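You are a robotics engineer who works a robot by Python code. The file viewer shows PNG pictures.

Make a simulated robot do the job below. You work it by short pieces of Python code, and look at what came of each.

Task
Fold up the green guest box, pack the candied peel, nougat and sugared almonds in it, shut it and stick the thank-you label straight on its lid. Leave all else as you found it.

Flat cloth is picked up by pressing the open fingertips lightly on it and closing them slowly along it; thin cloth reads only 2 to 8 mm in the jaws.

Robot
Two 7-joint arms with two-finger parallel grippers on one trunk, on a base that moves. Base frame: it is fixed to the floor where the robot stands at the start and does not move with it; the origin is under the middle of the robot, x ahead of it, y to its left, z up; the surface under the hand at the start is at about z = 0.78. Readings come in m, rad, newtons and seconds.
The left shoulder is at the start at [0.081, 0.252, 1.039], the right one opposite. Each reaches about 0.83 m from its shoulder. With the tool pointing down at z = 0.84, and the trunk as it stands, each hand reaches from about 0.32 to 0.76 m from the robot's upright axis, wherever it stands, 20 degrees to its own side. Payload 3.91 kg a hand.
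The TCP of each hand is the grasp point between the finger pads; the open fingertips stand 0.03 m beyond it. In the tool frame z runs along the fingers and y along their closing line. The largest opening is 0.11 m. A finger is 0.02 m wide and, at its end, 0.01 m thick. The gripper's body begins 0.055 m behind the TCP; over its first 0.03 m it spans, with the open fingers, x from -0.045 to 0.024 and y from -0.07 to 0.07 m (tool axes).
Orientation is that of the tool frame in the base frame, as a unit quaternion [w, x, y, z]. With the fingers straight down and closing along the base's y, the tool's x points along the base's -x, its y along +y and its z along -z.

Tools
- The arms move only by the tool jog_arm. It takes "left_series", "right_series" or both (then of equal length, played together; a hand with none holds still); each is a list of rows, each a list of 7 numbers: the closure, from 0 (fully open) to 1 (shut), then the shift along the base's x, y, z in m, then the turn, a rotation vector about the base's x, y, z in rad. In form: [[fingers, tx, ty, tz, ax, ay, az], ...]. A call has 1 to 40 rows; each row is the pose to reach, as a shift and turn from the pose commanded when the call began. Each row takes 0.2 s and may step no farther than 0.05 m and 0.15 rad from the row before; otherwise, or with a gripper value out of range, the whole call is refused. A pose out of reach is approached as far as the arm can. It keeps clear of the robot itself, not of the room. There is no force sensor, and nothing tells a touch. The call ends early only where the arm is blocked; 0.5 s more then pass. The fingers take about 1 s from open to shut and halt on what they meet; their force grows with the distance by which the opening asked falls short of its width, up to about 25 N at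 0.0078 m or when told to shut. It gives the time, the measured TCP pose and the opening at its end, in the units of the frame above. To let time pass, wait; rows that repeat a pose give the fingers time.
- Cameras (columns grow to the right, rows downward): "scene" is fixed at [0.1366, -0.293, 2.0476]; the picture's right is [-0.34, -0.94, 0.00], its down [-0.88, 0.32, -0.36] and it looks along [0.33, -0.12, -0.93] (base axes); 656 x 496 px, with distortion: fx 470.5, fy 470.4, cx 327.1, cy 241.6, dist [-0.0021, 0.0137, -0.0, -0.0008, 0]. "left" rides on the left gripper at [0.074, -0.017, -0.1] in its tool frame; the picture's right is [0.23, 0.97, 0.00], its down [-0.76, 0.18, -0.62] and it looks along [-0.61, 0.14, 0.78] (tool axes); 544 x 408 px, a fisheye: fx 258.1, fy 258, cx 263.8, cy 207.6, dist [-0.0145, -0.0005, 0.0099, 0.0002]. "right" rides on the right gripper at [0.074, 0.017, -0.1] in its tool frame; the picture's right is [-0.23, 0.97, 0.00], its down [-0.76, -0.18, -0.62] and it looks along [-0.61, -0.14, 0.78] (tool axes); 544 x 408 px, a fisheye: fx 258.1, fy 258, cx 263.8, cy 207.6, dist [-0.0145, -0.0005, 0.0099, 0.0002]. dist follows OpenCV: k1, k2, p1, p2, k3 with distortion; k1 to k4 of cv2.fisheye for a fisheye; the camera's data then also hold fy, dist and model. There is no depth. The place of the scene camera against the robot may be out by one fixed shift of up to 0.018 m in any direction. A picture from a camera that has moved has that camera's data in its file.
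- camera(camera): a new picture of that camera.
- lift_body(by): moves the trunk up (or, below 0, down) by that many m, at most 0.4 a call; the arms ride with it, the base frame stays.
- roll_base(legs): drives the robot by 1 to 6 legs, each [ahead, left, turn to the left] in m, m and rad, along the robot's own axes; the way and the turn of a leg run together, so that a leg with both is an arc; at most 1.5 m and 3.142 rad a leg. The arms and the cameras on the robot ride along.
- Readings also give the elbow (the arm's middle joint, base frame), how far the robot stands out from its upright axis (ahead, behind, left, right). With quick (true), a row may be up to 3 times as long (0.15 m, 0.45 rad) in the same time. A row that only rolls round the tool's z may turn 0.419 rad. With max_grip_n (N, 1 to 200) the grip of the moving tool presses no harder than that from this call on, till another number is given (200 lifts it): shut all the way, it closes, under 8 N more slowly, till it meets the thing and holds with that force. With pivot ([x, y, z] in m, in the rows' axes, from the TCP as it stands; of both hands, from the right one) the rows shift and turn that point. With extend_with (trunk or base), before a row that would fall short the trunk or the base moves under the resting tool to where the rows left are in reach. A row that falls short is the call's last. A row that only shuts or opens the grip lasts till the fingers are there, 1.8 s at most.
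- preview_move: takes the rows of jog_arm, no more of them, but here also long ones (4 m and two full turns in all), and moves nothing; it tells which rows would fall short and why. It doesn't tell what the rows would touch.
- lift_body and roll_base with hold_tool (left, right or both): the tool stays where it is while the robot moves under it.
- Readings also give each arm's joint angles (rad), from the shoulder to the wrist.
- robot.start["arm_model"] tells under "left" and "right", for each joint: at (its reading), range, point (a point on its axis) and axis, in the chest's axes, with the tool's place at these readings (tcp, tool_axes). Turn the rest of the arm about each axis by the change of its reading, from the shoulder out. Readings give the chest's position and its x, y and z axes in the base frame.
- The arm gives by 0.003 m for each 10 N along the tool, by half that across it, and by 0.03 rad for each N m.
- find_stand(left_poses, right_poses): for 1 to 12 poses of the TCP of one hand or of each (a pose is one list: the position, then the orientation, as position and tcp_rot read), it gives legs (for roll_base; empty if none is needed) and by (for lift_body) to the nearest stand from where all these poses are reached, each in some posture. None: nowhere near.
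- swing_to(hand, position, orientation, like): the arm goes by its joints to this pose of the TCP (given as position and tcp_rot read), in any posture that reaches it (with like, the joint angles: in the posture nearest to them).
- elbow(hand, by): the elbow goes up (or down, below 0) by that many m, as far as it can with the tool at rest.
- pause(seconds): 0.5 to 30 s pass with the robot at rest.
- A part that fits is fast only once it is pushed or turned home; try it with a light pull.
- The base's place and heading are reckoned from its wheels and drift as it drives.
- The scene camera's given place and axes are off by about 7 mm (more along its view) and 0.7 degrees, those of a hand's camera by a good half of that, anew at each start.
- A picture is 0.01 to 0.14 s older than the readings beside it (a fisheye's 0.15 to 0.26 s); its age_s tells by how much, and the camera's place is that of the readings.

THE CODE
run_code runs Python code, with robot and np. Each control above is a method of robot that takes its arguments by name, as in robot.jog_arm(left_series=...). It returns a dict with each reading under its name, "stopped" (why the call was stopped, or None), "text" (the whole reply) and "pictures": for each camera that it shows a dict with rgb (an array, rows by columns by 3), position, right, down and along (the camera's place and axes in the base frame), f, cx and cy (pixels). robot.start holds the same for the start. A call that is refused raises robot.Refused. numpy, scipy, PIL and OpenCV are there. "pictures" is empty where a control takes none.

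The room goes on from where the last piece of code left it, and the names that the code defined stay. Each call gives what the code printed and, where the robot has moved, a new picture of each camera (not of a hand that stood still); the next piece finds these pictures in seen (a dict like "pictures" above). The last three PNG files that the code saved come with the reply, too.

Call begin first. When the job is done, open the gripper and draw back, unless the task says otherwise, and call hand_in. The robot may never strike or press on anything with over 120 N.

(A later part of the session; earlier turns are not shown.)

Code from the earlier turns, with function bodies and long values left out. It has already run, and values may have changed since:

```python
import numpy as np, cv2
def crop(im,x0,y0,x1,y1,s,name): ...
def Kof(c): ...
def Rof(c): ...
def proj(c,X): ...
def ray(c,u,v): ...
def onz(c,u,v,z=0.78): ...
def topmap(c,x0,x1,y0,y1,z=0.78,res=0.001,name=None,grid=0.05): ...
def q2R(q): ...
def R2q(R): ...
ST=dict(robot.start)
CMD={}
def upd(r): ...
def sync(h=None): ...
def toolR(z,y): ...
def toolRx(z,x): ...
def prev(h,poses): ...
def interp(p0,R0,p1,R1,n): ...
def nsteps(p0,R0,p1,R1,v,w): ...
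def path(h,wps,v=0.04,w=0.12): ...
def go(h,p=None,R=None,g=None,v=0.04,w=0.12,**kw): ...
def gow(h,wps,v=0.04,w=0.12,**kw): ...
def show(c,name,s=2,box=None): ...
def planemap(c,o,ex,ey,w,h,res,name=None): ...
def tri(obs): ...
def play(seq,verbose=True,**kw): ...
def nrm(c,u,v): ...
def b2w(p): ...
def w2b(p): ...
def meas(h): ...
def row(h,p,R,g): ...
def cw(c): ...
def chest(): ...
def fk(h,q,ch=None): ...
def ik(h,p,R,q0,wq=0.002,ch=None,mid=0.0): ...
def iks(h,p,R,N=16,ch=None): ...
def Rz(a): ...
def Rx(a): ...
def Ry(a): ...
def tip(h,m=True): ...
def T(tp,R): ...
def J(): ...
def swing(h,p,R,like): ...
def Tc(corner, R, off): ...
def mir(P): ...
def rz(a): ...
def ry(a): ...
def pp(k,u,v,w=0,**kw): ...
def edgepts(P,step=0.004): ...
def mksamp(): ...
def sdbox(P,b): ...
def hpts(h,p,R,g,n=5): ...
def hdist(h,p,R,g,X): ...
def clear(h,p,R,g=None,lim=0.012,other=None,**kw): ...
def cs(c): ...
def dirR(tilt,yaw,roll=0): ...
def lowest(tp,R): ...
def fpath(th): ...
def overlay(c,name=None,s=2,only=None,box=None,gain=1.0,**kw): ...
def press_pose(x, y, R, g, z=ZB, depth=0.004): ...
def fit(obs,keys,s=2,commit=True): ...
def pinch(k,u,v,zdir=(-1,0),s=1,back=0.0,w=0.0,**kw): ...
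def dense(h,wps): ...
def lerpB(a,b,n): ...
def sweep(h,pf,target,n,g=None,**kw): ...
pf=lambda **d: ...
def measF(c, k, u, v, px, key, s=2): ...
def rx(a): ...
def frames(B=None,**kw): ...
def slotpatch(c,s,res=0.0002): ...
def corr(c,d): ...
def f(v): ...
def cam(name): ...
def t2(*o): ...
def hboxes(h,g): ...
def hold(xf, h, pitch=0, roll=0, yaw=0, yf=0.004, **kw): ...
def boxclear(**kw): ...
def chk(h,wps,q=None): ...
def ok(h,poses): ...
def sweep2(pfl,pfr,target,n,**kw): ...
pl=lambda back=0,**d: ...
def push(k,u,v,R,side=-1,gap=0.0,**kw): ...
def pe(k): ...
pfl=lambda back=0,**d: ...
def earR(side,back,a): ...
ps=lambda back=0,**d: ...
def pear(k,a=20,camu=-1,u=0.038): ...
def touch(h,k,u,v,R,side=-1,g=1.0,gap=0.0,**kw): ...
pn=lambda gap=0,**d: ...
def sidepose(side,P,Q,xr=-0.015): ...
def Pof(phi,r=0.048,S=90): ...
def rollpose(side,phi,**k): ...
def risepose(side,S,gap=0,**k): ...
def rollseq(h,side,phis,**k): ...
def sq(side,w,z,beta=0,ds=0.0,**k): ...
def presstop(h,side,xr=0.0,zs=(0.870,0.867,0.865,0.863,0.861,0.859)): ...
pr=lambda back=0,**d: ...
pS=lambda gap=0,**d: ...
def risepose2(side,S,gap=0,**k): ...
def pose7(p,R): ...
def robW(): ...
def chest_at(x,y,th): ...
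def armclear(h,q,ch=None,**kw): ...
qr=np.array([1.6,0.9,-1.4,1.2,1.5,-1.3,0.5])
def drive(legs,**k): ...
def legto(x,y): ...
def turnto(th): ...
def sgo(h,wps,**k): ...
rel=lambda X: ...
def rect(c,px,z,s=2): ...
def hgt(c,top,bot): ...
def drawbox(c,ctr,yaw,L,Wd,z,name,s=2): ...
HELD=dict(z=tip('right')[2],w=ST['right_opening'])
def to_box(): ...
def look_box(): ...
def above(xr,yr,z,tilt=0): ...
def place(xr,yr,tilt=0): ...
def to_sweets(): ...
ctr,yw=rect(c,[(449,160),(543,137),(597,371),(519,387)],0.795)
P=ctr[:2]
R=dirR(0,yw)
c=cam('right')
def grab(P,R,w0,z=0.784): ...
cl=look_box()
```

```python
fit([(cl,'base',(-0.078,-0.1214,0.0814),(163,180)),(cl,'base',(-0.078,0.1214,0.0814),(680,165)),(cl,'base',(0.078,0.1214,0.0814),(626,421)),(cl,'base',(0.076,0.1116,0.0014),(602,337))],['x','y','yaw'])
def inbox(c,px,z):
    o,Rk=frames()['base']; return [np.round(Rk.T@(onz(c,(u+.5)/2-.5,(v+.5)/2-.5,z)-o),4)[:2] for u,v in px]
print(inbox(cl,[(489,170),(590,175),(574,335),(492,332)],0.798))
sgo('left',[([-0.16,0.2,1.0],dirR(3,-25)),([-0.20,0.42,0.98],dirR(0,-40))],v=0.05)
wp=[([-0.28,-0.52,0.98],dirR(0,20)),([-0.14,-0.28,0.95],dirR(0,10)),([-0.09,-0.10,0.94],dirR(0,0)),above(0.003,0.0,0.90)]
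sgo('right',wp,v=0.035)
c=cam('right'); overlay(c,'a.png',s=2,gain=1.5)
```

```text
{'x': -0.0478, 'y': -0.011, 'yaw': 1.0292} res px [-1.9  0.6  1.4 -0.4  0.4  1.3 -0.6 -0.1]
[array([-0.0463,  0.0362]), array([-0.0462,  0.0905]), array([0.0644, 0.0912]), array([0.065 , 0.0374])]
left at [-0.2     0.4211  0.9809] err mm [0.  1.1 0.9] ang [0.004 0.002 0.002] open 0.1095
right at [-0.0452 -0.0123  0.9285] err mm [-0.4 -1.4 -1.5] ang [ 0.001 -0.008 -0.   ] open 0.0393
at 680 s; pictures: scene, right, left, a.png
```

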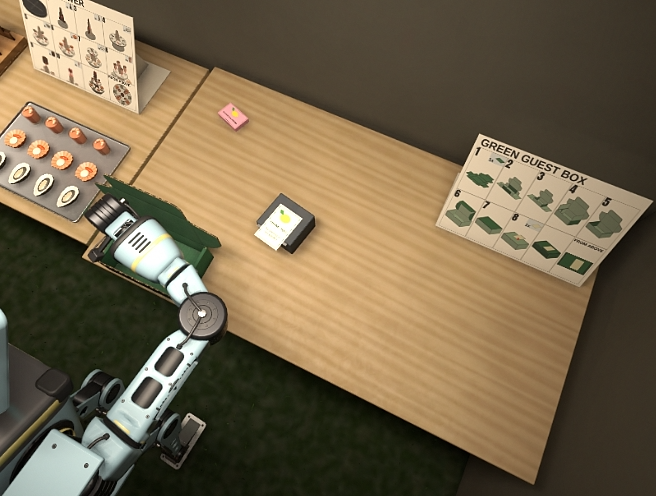

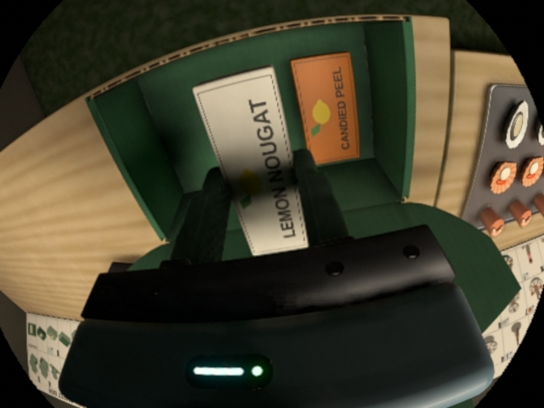

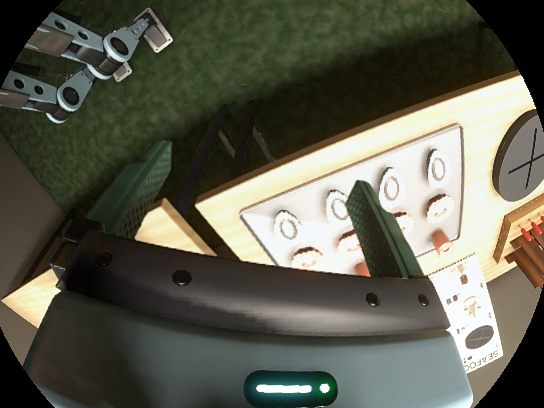

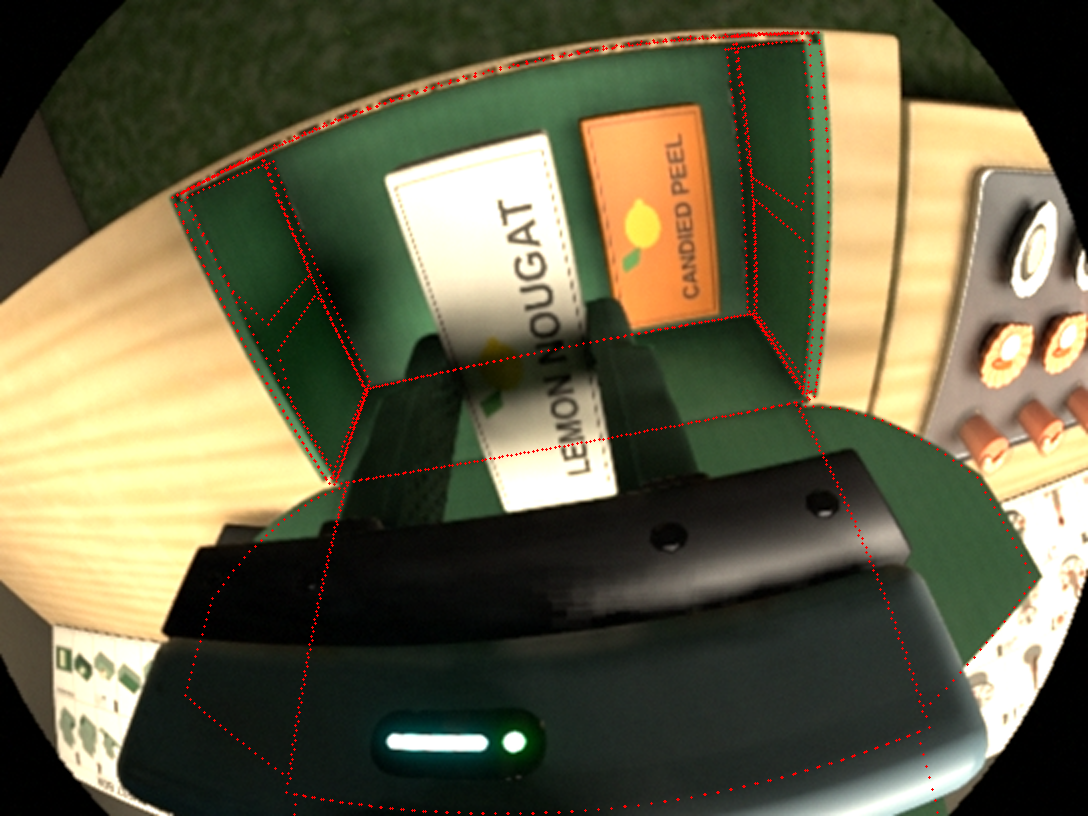

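```python
c=place(0.002,0.000)
```

```text
{'base': (4.5, 'tip+'), 'table': 7.1}
right at [-0.0459 -0.0138  0.9187] err mm [-0.1 -2.8 -1.3] ang [ 0.004 -0.005 -0.   ] open 0.0393
right at [-0.0462 -0.0129  0.8242] err mm [-0.4 -2.  -2.9] ang [ 0.004 -0.005 -0.   ] open 0.0393
right at [-0.0455 -0.011   0.8162] err mm [-0.1 -2.1 -0.9] ang [ 0.002 -0.004 -0.003] open 0.0393
[-0.0454 -0.011   0.7862]
right at [-0.0455 -0.011   0.8162] err mm [-0.1 -2.1 -0.9] ang [ 0.001 -0.006 -0.003] open 0.0399
right at [-0.0457 -0.0108  0.8149] err mm [-0.3 -1.9 -2.2] ang [ 0.002 -0.004 -0.003] open 0.0447
right at [-0.0457 -0.0123  0.8421] err mm [-0.3 -3.4 -0. ] ang [ 0.001 -0.006 -0.003] open 0.0447
right at [-0.0617 -0.0112  0.9296] err mm [-1.3 -2.2 -2.5] ang [ 0.001 -0.006 -0.003] open 0.0447
at 687 s; pictures: scene, right, a.png, b.png
```

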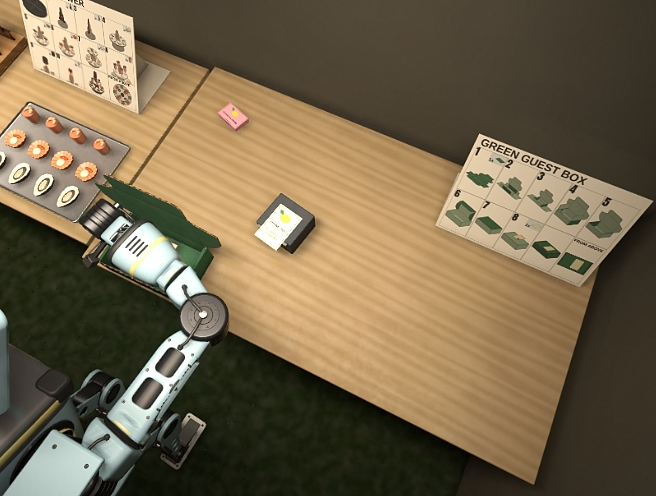

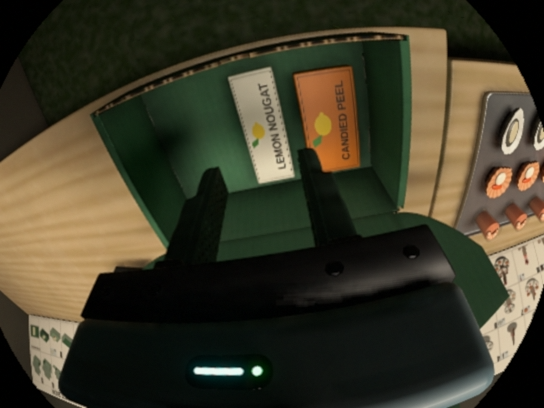

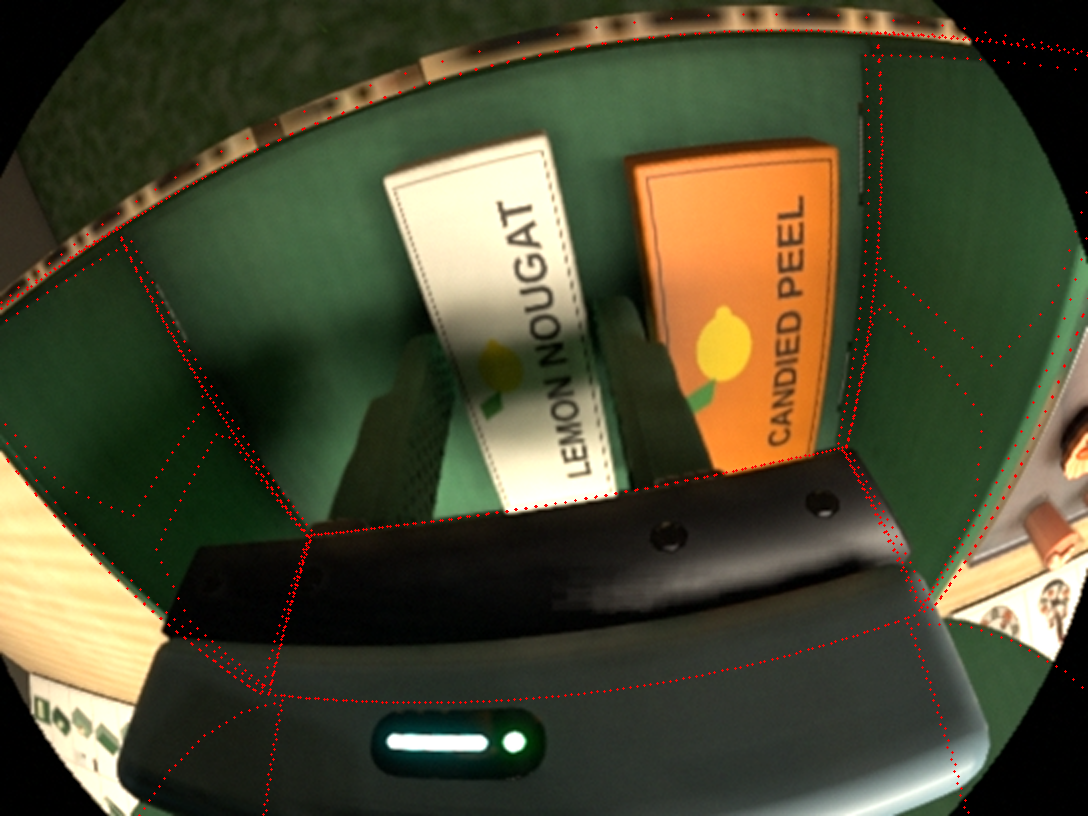

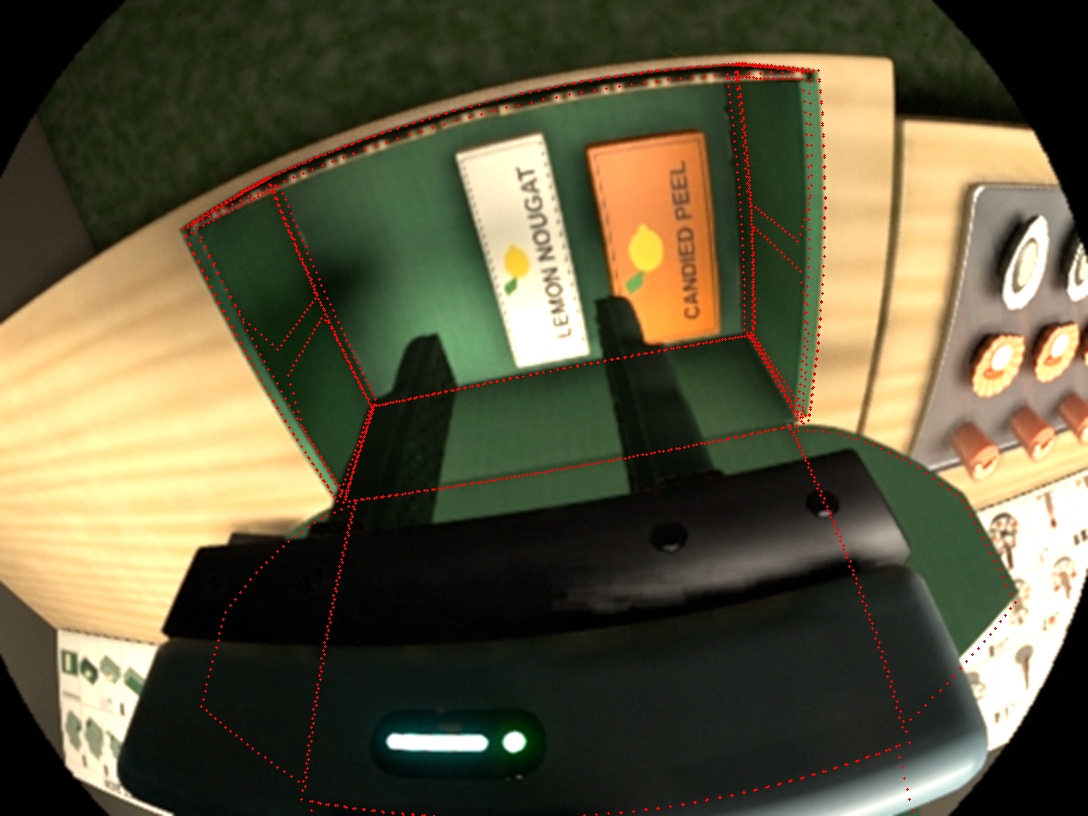

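```python
for st in [(-0.335,-0.235,65),(-0.33,-0.215,68),(-0.325,-0.225,70),(-0.325,-0.21,72)]:
    ch=chest_at(*st); print(st)
    for tilt,z in ((0,0.785),(0,0.86),(5,0.785)):
        R=dirR(tilt,71); p=T([0.451,0.051,z],R)
        q,e,a,pts=ik('right',p,R,qr,ch=ch); print(' ',tilt,np.round(q,2),round(e,3),'sh',np.round(pts[1],2),'elb',np.round(pts[3],2),armclear('right',q,ch))
for tilt in (0,3,5): 
    p,R=above(0.003,-0.063,0.788,tilt); print(tilt,clear('right',p,R,1-0.06/0.11))
```

```text
(-0.335, -0.235, 65)
  0 [ 1.77  0.73 -1.39  0.36  1.5  -1.38 -0.49] 0.0 sh [-0.08 -0.28  1.13] elb [ 0.21 -0.13  1.07] [0.033, 0.099, 0.36]
  0 [ 1.89  0.85 -1.4   0.59  1.47 -1.51 -0.37] 0.0 sh [-0.08 -0.28  1.13] elb [ 0.23 -0.16  1.1 ] [0.06, 0.126, 0.355]
  5 [ 1.72  0.88 -1.36  0.64  1.51 -1.3  -0.37] 0.0 sh [-0.08 -0.28  1.13] elb [ 0.23 -0.18  1.06] [0.062, 0.129, 0.354]
(-0.33, -0.215, 68)
  0 [ 1.69  1.   -1.37  0.75  1.52 -1.37 -0.32] 0.0 sh [-0.07 -0.25  1.13] elb [ 0.24 -0.17  1.07] [0.047, 0.14, 0.36]
  0 [ 1.83  1.07 -1.36  0.86  1.48 -1.52 -0.27] 0.0 sh [-0.07 -0.25  1.13] elb [ 0.25 -0.18  1.1 ] [0.06, 0.155, 0.355]
  5 [ 1.65  1.08 -1.35  0.88  1.53 -1.28 -0.27] 0.0 sh [-0.07 -0.25  1.13] elb [ 0.25 -0.2   1.07] [0.061, 0.155, 0.354]
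(-0.325, -0.225, 70)
  0 [ 1.68  1.05 -1.37  0.8   1.52 -1.36 -0.29] 0.0 sh [-0.07 -0.25  1.13] elb [ 0.25 -0.18  1.07] [0.053, 0.149, 0.36]
  0 [ 1.81  1.12 -1.35  0.9   1.49 -1.51 -0.24] 0.0 sh [-0.07 -0.25  1.13] elb [ 0.26 -0.19  1.1 ] [0.065, 0.163, 0.355]
  5 [ 1.63  1.13 -1.34  0.93  1.54 -1.27 -0.24] 0.0 sh [-0.07 -0.25  1.13] elb [ 0.26 -0.2   1.07] [0.065, 0.164, 0.354]
(-0.325, -0.21, 72)
  0 [ 1.63  1.17 -1.36  0.91  1.55 -1.34 -0.26] 0.0 sh [-0.07 -0.23  1.13] elb [ 0.26 -0.18  1.08] [0.044, 0.158, 0.36]
  0 [ 1.77  1.23 -1.33  1.01  1.51 -1.5  -0.22] 0.0 sh [-0.07 -0.23  1.13] elb [ 0.26 -0.19  1.1 ] [0.054, 0.169, 0.355]
  5 [ 1.59  1.24 -1.35  1.02  1.58 -1.24 -0.23] 0.0 sh [-0.07 -0.23  1.13] elb [ 0.26 -0.2   1.08] [0.055, 0.169, 0.354]
0 {'base': (5.4, 'tip+'), 'FR': (9.8, 'root-'), 'KR': (9.8, 'root-'), 'SR': (10.4, 'body'), 'RR': (4.0, 'car-'), 'IR': (4.0, 'car-'), 'table': 8.0}
3 {'base': (4.9, 'tip+'), 'FR': (9.8, 'root-'), 'KR': (9.8, 'root-'), 'SR': (9.0, 'body'), 'RR': (3.9, 'car-'), 'IR': (3.9, 'car-'), 'table': 7.5}
5 {'base': (4.6, 'tip+'), 'FR': (9.8, 'root-'), 'KR': (9.8, 'root-'), 'SR': (8.0, 'body'), 'RR': (3.8, 'car-'), 'IR': (3.8, 'car-'), 'table': 7.1}
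at 687 s; pictures: none, as the robot has not moved
```

```python
sgo('right',[([-0.10,-0.10,0.96],dirR(0,0),1-0.08/0.11),([-0.15,-0.3,0.98],dirR(0,10)),([-0.27,-0.52,1.0],dirR(0,20)),([-0.42,-0.60,1.0],dirR(0,25))],v=0.05)
drive([legto(-0.544,-0.235),turnto(70)]); drive([legto(-0.42,-0.228)]); drive([legto(-0.33,-0.225)])
P=np.array([0.4515,0.052]); R=dirR(4,71)
sgo('right',[(T([0.40,-0.15,0.92],R),dirR(0,85)),(T([0.44,0.0,0.88],R),R)],v=0.04)
print(armclear('right',ST['right_joint angles']),b2w(ST['right_elbow']))
c=cam('right'); drawbox(c,P,71,0.085,0.054,0.796,'a.png')
```

```text
right at [-0.4211 -0.6018  0.9989] err mm [-1.1 -1.8 -1.1] ang [ 0.007  0.    -0.   ] open 0.0797
robot [-0.545 -0.233 70.417] L [-0.8495  0.2327  0.9812] R [ 0.0464 -0.3078  0.9976]
robot [-0.425 -0.224 70.359] L [-0.7253  0.2395  0.9799] R [ 0.169  -0.3022  0.9987]
robot [-0.33  -0.227 70.417] L [-0.6334  0.2384  0.9809] R [ 0.2619 -0.303   0.9994]
right at [ 0.4395 -0.0015  0.9079] err mm [ 0.2  0.5 -2. ] ang [-0.004  0.006  0.001] open 0.0797
[0.094, 0.207, 0.338] [ 0.2591 -0.2683  1.1163]
at 703 s; pictures: scene, right, left, a.png
```

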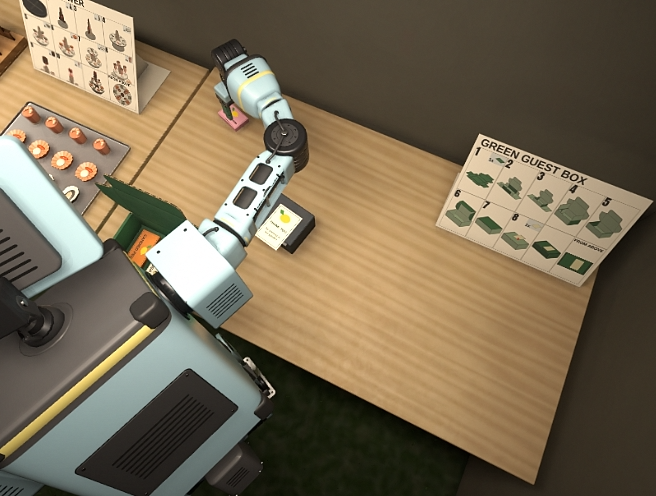

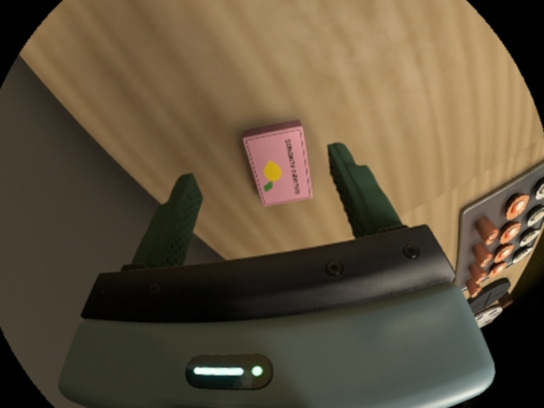

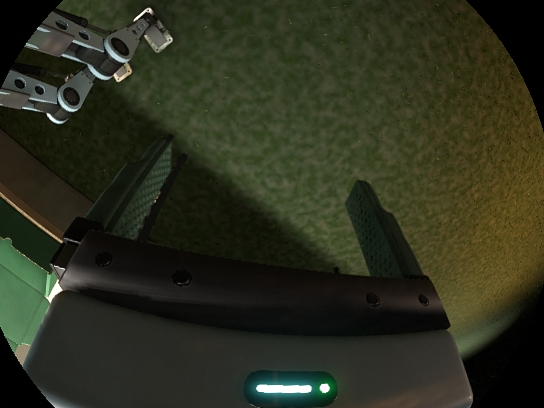

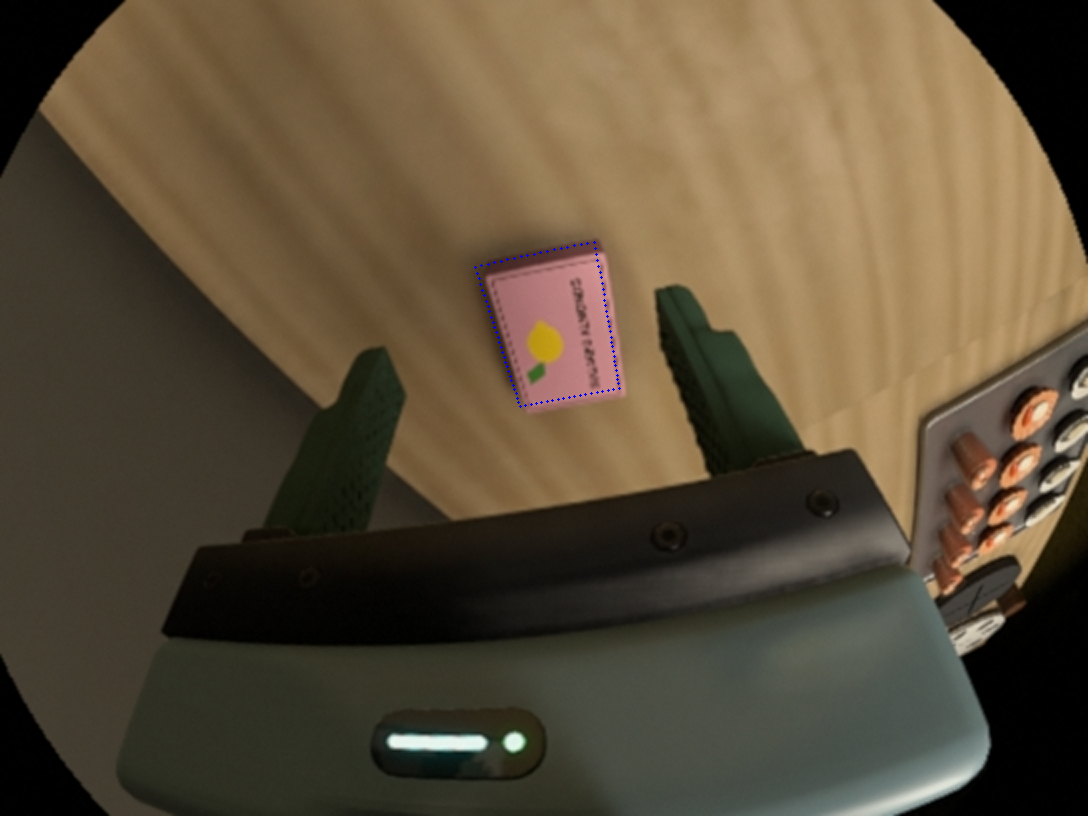

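```python
ctr,yw=rect(c,[(486,277),(605,253),(626,396),(527,413)],0.797)
P=ctr[:2]; R=dirR(4,yw)
sgo('right',[(T([*P,0.84],R),R),(T([*P,0.815],R),R)],v=0.02)
print(armclear('right',ST['right_joint angles']))
c=cam('right'); drawbox(c,P,yw,0.086,0.0545,0.797,'a.png')
```

```text
centre [0.4501 0.0584 0.797 ] sides [0.0542 0.0847 0.0544 0.0842] dir of side 1 70.5
right at [0.4485 0.0569 0.8455] err mm [-1.   0.4  0.6] ang [-0.001  0.002  0.002] open 0.0797
[0.063, 0.163, 0.351]
at 704 s; pictures: scene, right, a.png
```

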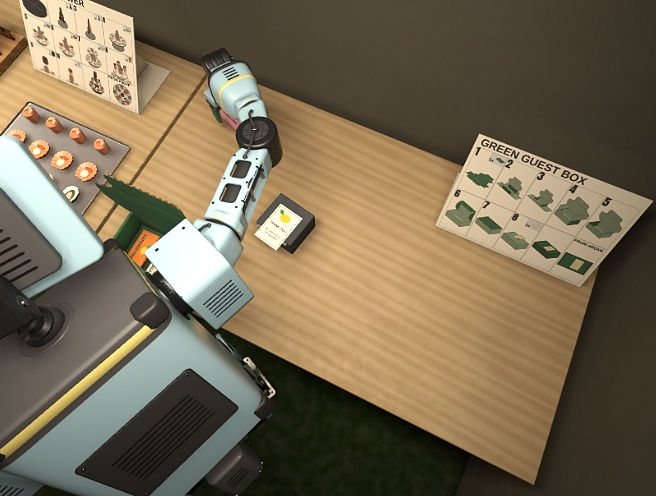

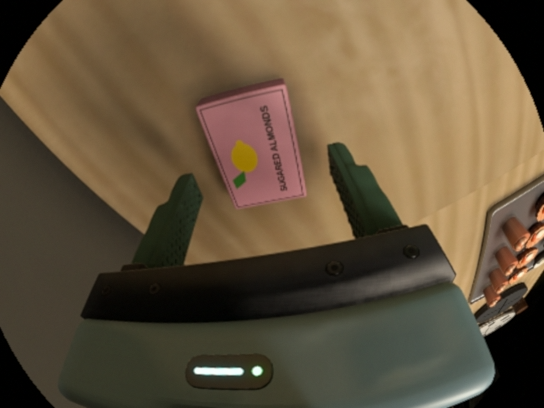

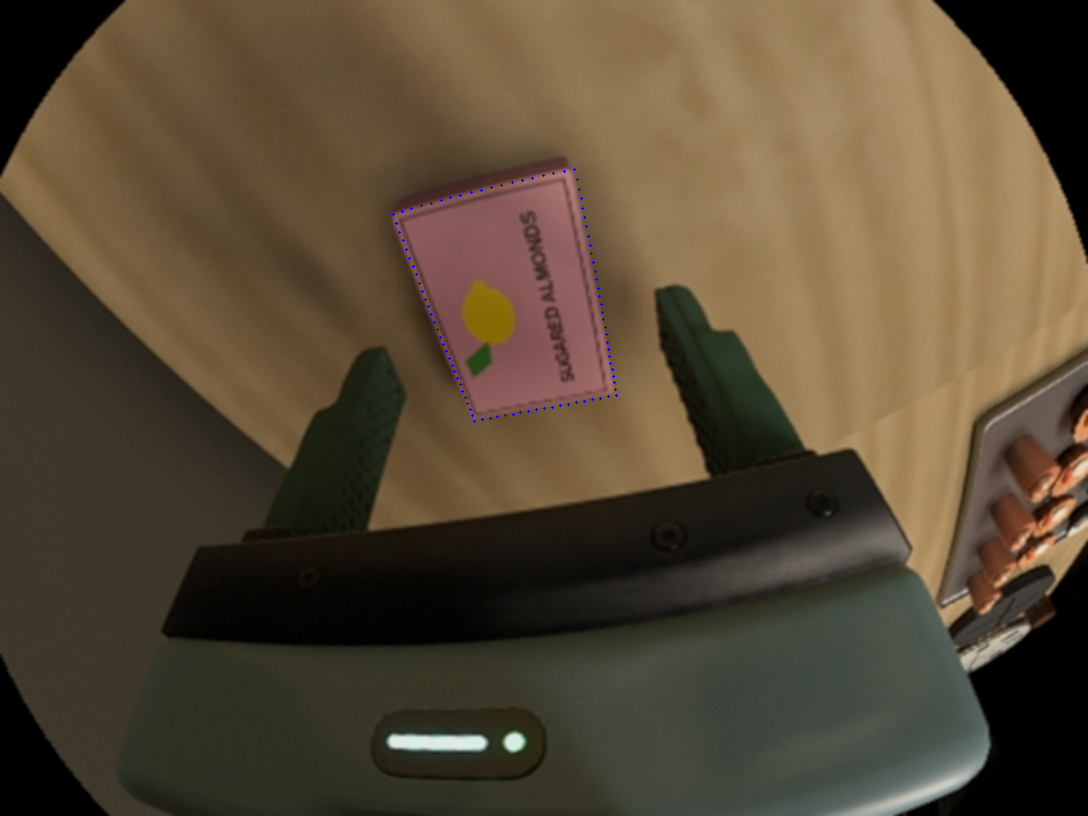

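```python
print(ok('right',[(T([*P,0.785],R),R)]))
grab(P,R,0.0545,z=0.785)
```

```text
True
right at [0.4504 0.0571 0.8137] err mm [-0.   1.1 -1.2] ang [0.    0.001 0.002] open 0.0797
right at [0.4501 0.0555 0.8133] err mm [-0.3 -0.5 -1.6] ang [0.    0.001 0.002] open 0.0595
right at [0.4501 0.0554 0.8133] err mm [-0.3 -0.6 -1.6] ang [0.002 0.003 0.002] open 0.0546
right at [0.4501 0.0554 0.8133] err mm [-0.3 -0.6 -1.6] ang [0.002 0.003 0.002] open 0.0543
{'z': np.float64(0.7833741987049717), 'w': 0.0543}
right at [0.4505 0.0561 0.8255] err mm [ 0.1  0.1 -1.4] ang [0.    0.001 0.002] open 0.0543
right at [0.4496 0.0553 0.8659] err mm [-0.8 -0.7 -1. ] ang [0.    0.001 0.   ] open 0.0543
at 711 s; pictures: scene, right, a.png, b.png
```

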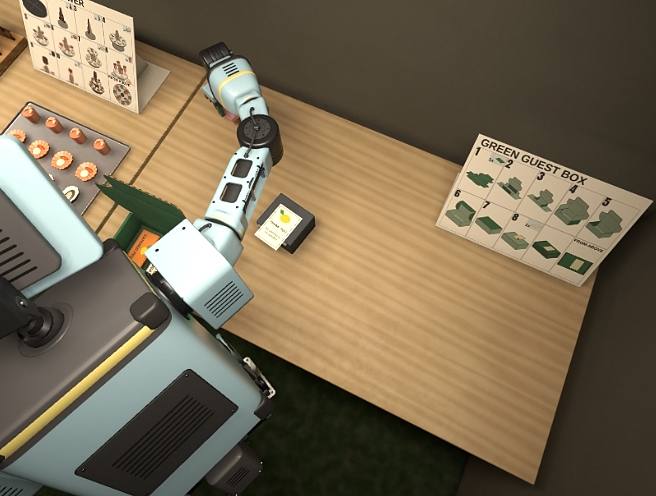

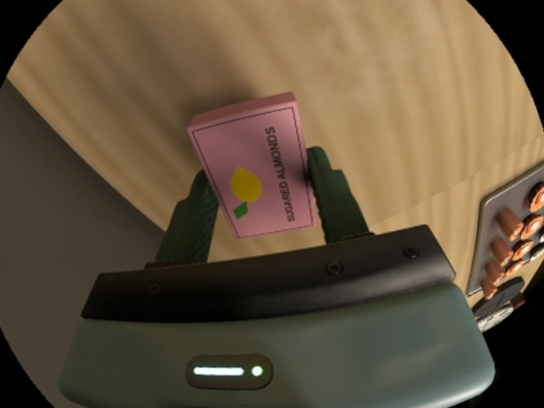

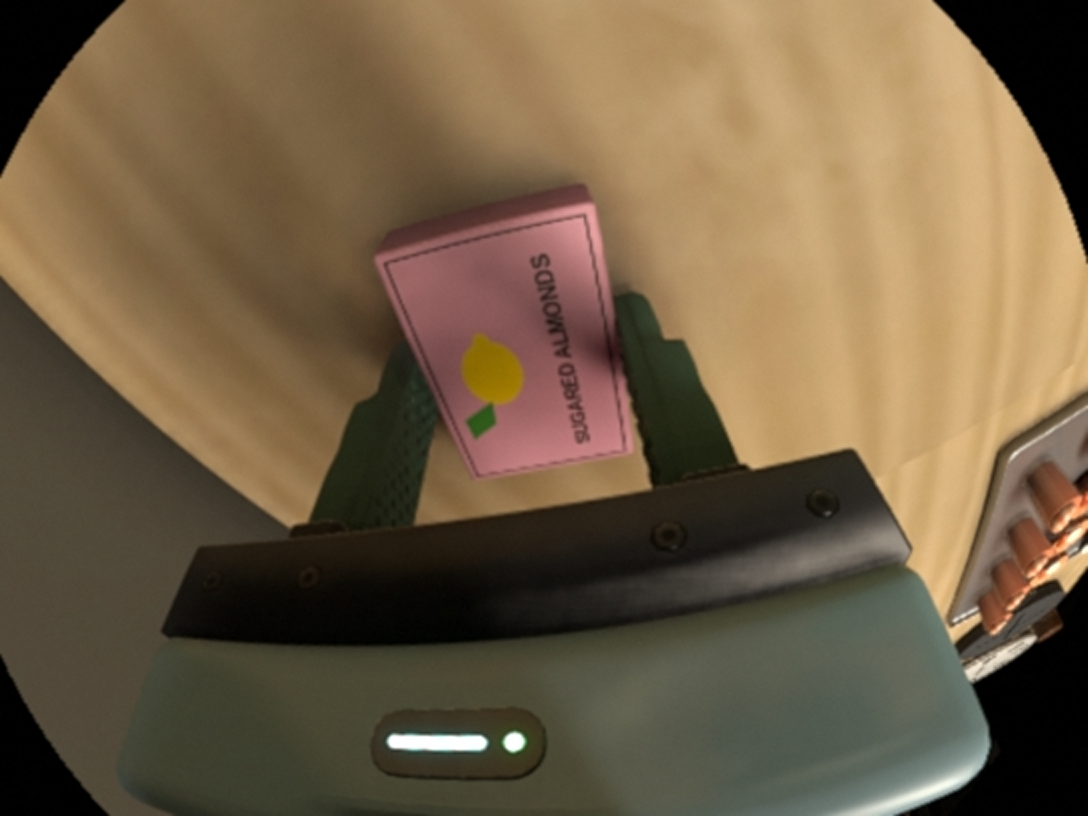

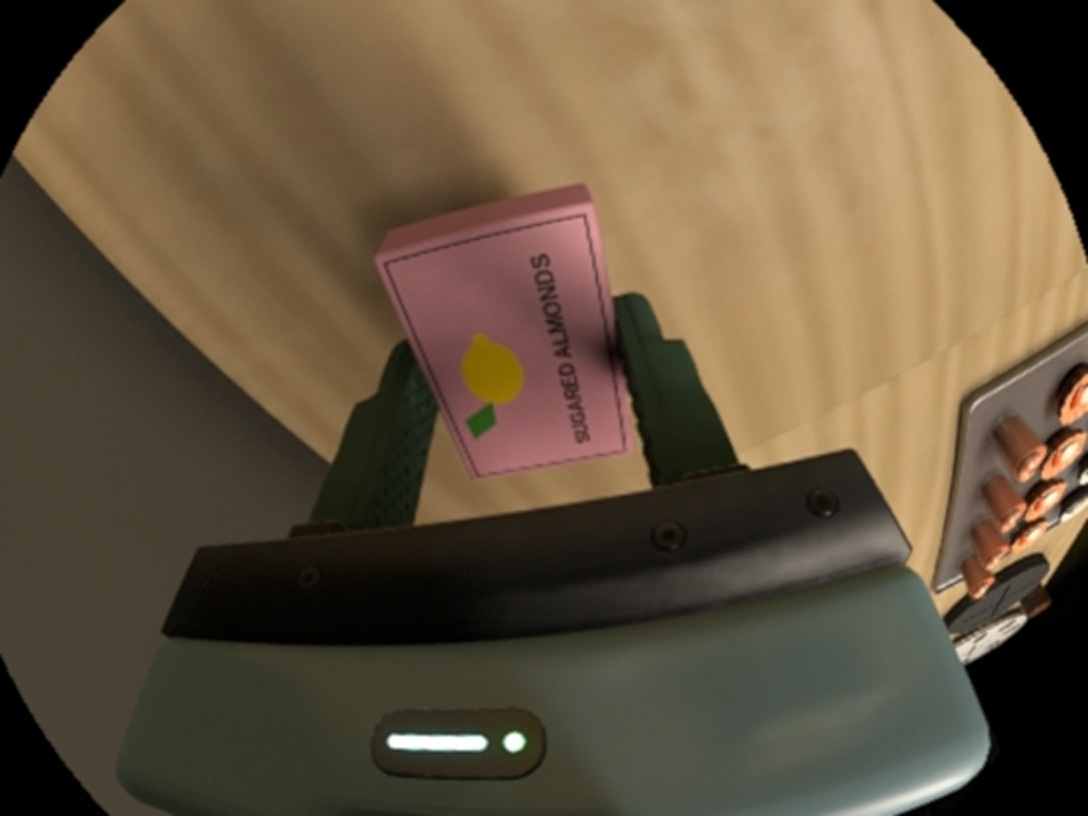

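```python
sgo('right',[(CMD['right'][0]*[1,1,0]+[0,0,0.92],None),([0.40,-0.15,0.97],dirR(0,85)),([0.26,-0.36,1.0],dirR(0,95))],v=0.03)
drive([legto(-0.544,-0.235)]); drive([turnto(0)]); drive([legto(-0.544,-0.018)])
print(ST['right_opening']); cl=look_box()
```

```text
right at [ 0.2588 -0.3602  0.9988] err mm [-1.2 -0.2 -1.2] ang [ 0.004 -0.001  0.004] open 0.0543
robot [-0.541 -0.237 70.417] L [-0.8443  0.228   0.9806] R [ 0.0478 -0.3691  0.999 ]
robot [-0.537 -0.238 -0.573] L [-0.1994  0.2029  0.9818] R [-0.4734 -0.8363  0.9987]
robot [-0.544 -0.018 -0.63 ] L [-0.2055  0.4202  0.9799] R [-0.4802 -0.617   0.9988]
0.0543
left at [-0.1025  0.0488  0.9807] err mm [-2.5 -1.2  0.7] ang [ 0.    -0.001  0.001] open 0.1095
at 726 s; pictures: scene, right, left, l.png
```

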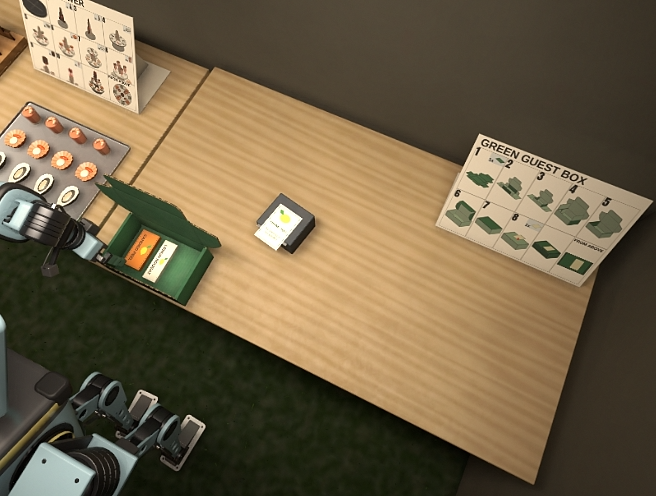

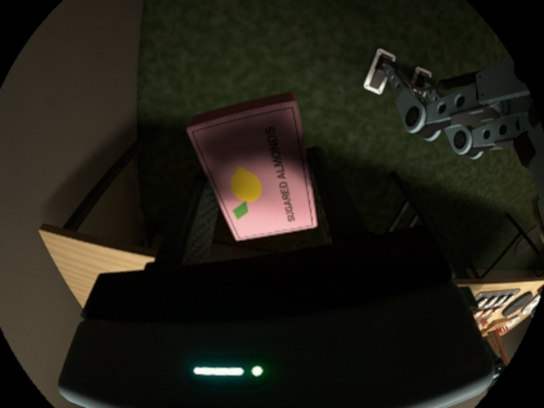

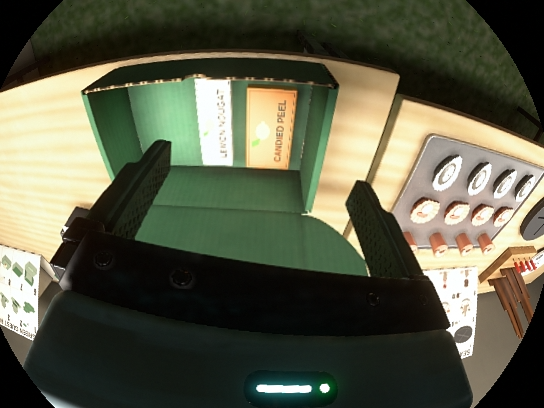

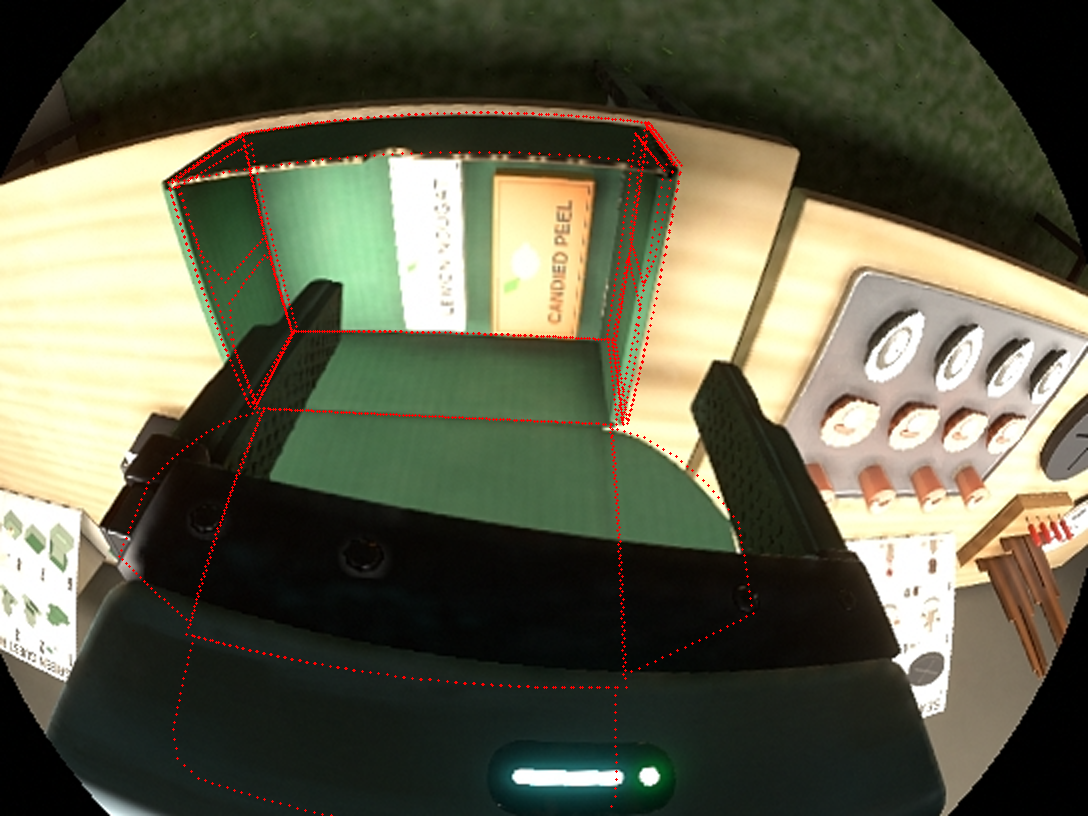

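```python
fit([(cl,'base',(-0.078,-0.1214,0.0814),(163,183)),(cl,'base',(-0.078,0.1214,0.0814),(679,172)),(cl,'base',(0.078,0.1214,0.0814),(622,425)),(cl,'base',(0.076,0.1116,0.0014),(600,340))],['x','y','yaw'])
print(inbox(cl,[(389,160),(461,162),(465,332),(407,330)],0.796))
sgo('left',[([-0.16,0.2,1.0],dirR(3,-25)),([-0.20,0.42,0.98],dirR(0,-40))],v=0.05)
wp=[([-0.28,-0.52,0.98],dirR(0,20)),([-0.14,-0.28,0.95],dirR(0,10)),([-0.09,-0.14,0.94],dirR(0,0)),above(0.005,-0.06,0.89,3)]
sgo('right',wp,v=0.035)
c=cam('right'); overlay(c,'a.png',s=2,gain=1.5)
```

```text
{'x': -0.0471, 'y': -0.0135, 'yaw': 0.3836} res px [-0.9  0.2  0.6 -0.5  0.7  1.1 -0.7  0.3]
[array([-0.055 , -0.0193]), array([-0.053 ,  0.0211]), array([0.0647, 0.0203]), array([ 0.0646, -0.0195])]
left at [-0.2025  0.4189  0.9799] err mm [-2.5 -1.1 -0.1] ang [-0.002 -0.002  0.   ] open 0.1095
right at [-0.0432 -0.0764  0.9197] err mm [ 0.  -3.  -0.3] ang [ 0.002  0.001 -0.007] open 0.0543
at 733 s; pictures: scene, right, left, a.png
```

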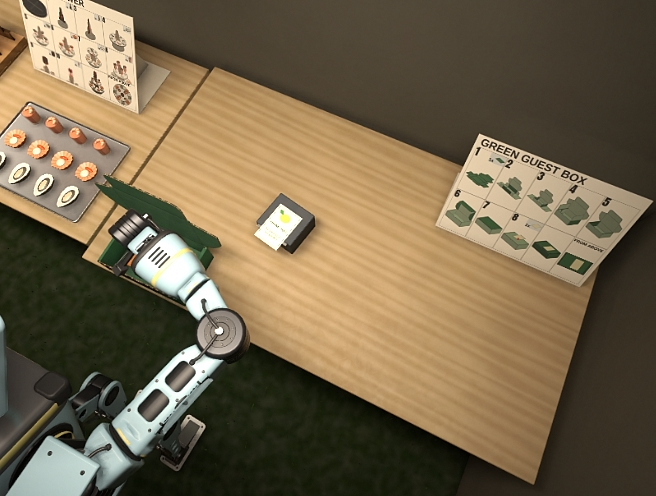

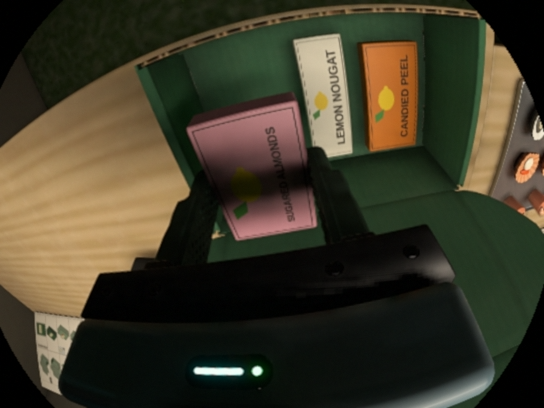

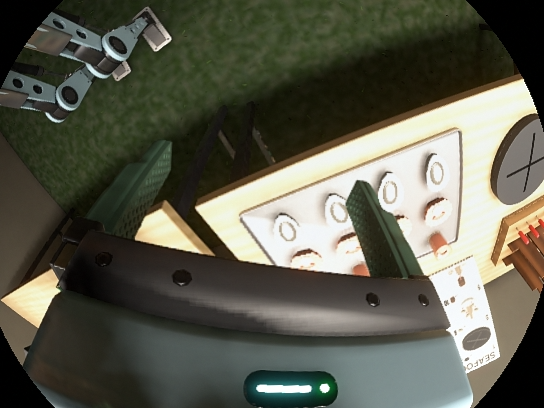

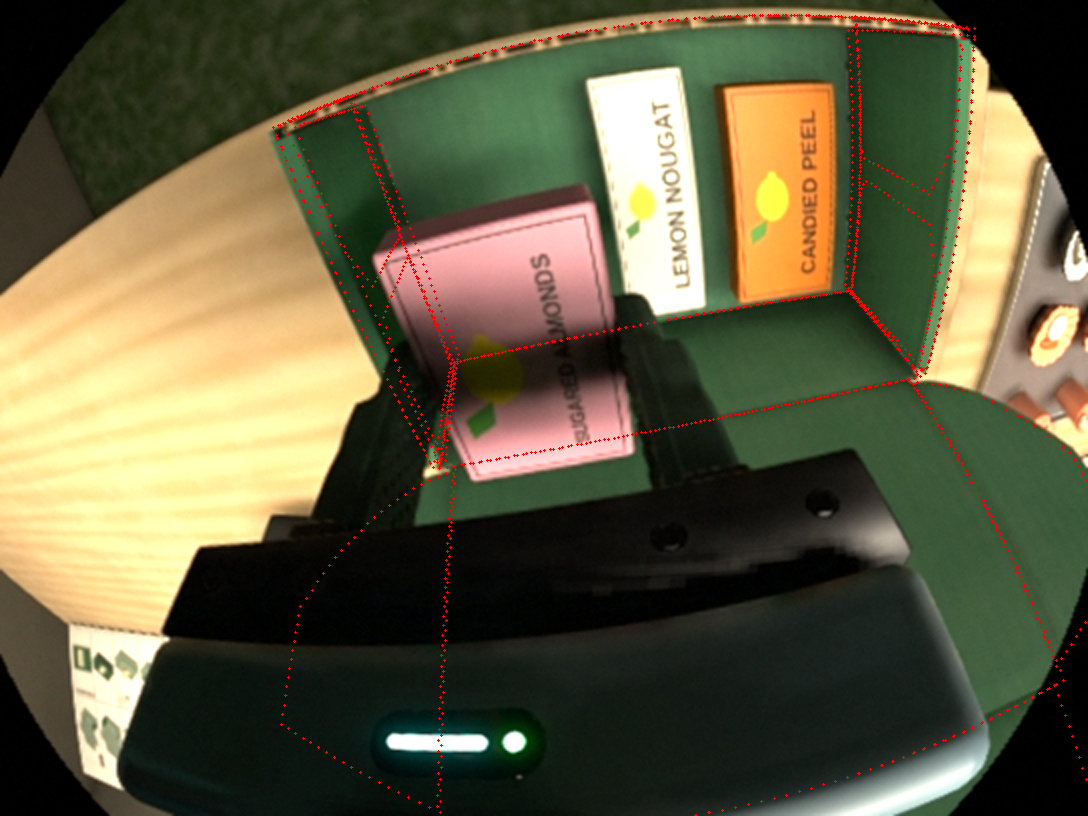

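```python
CMD['right']=(CMD['right'][0]+[0,-0.0022,0],CMD['right'][1])
HELD['z']+=0.001
c=place(0.005,-0.0628,3)
```

```text
{'base': (4.5, 'tip-'), 'FR': (10.4, 'root-'), 'KR': (10.3, 'root-'), 'SR': (8.6, 'body'), 'RR': (4.4, 'car-'), 'IR': (4.4, 'car-'), 'table': 7.1}
right at [-0.0437 -0.076   0.919 ] err mm [-0.5  0.3 -1. ] ang [ 0.002  0.001 -0.007] open 0.0543
right at [-0.0427 -0.0765  0.8283] err mm [ 0.5 -0.2  0.8] ang [ 0.002  0.001 -0.007] open 0.0543
right at [-0.0426 -0.0766  0.8166] err mm [ 1.1 -0.5 -0.9] ang [ 0.002  0.001 -0.007] open 0.0543
[-0.0411 -0.0765  0.7866]
right at [-0.0427 -0.0766  0.8163] err mm [ 1.1 -0.6 -1.2] ang [ 0.002  0.001 -0.007] open 0.0548
right at [-0.0427 -0.0766  0.8163] err mm [ 1.1 -0.6 -1.2] ang [ 0.002  0.001 -0.007] open 0.0597
right at [-0.0433 -0.0769  0.8429] err mm [ 0.4 -0.8  0.4] ang [ 0.002  0.001 -0.007] open 0.0597
right at [-0.0584 -0.0443  0.9324] err mm [ 0.3  0.4 -0.1] ang [ 0.002  0.001 -0.007] open 0.0597
at 740 s; pictures: scene, right, a.png, b.png
```

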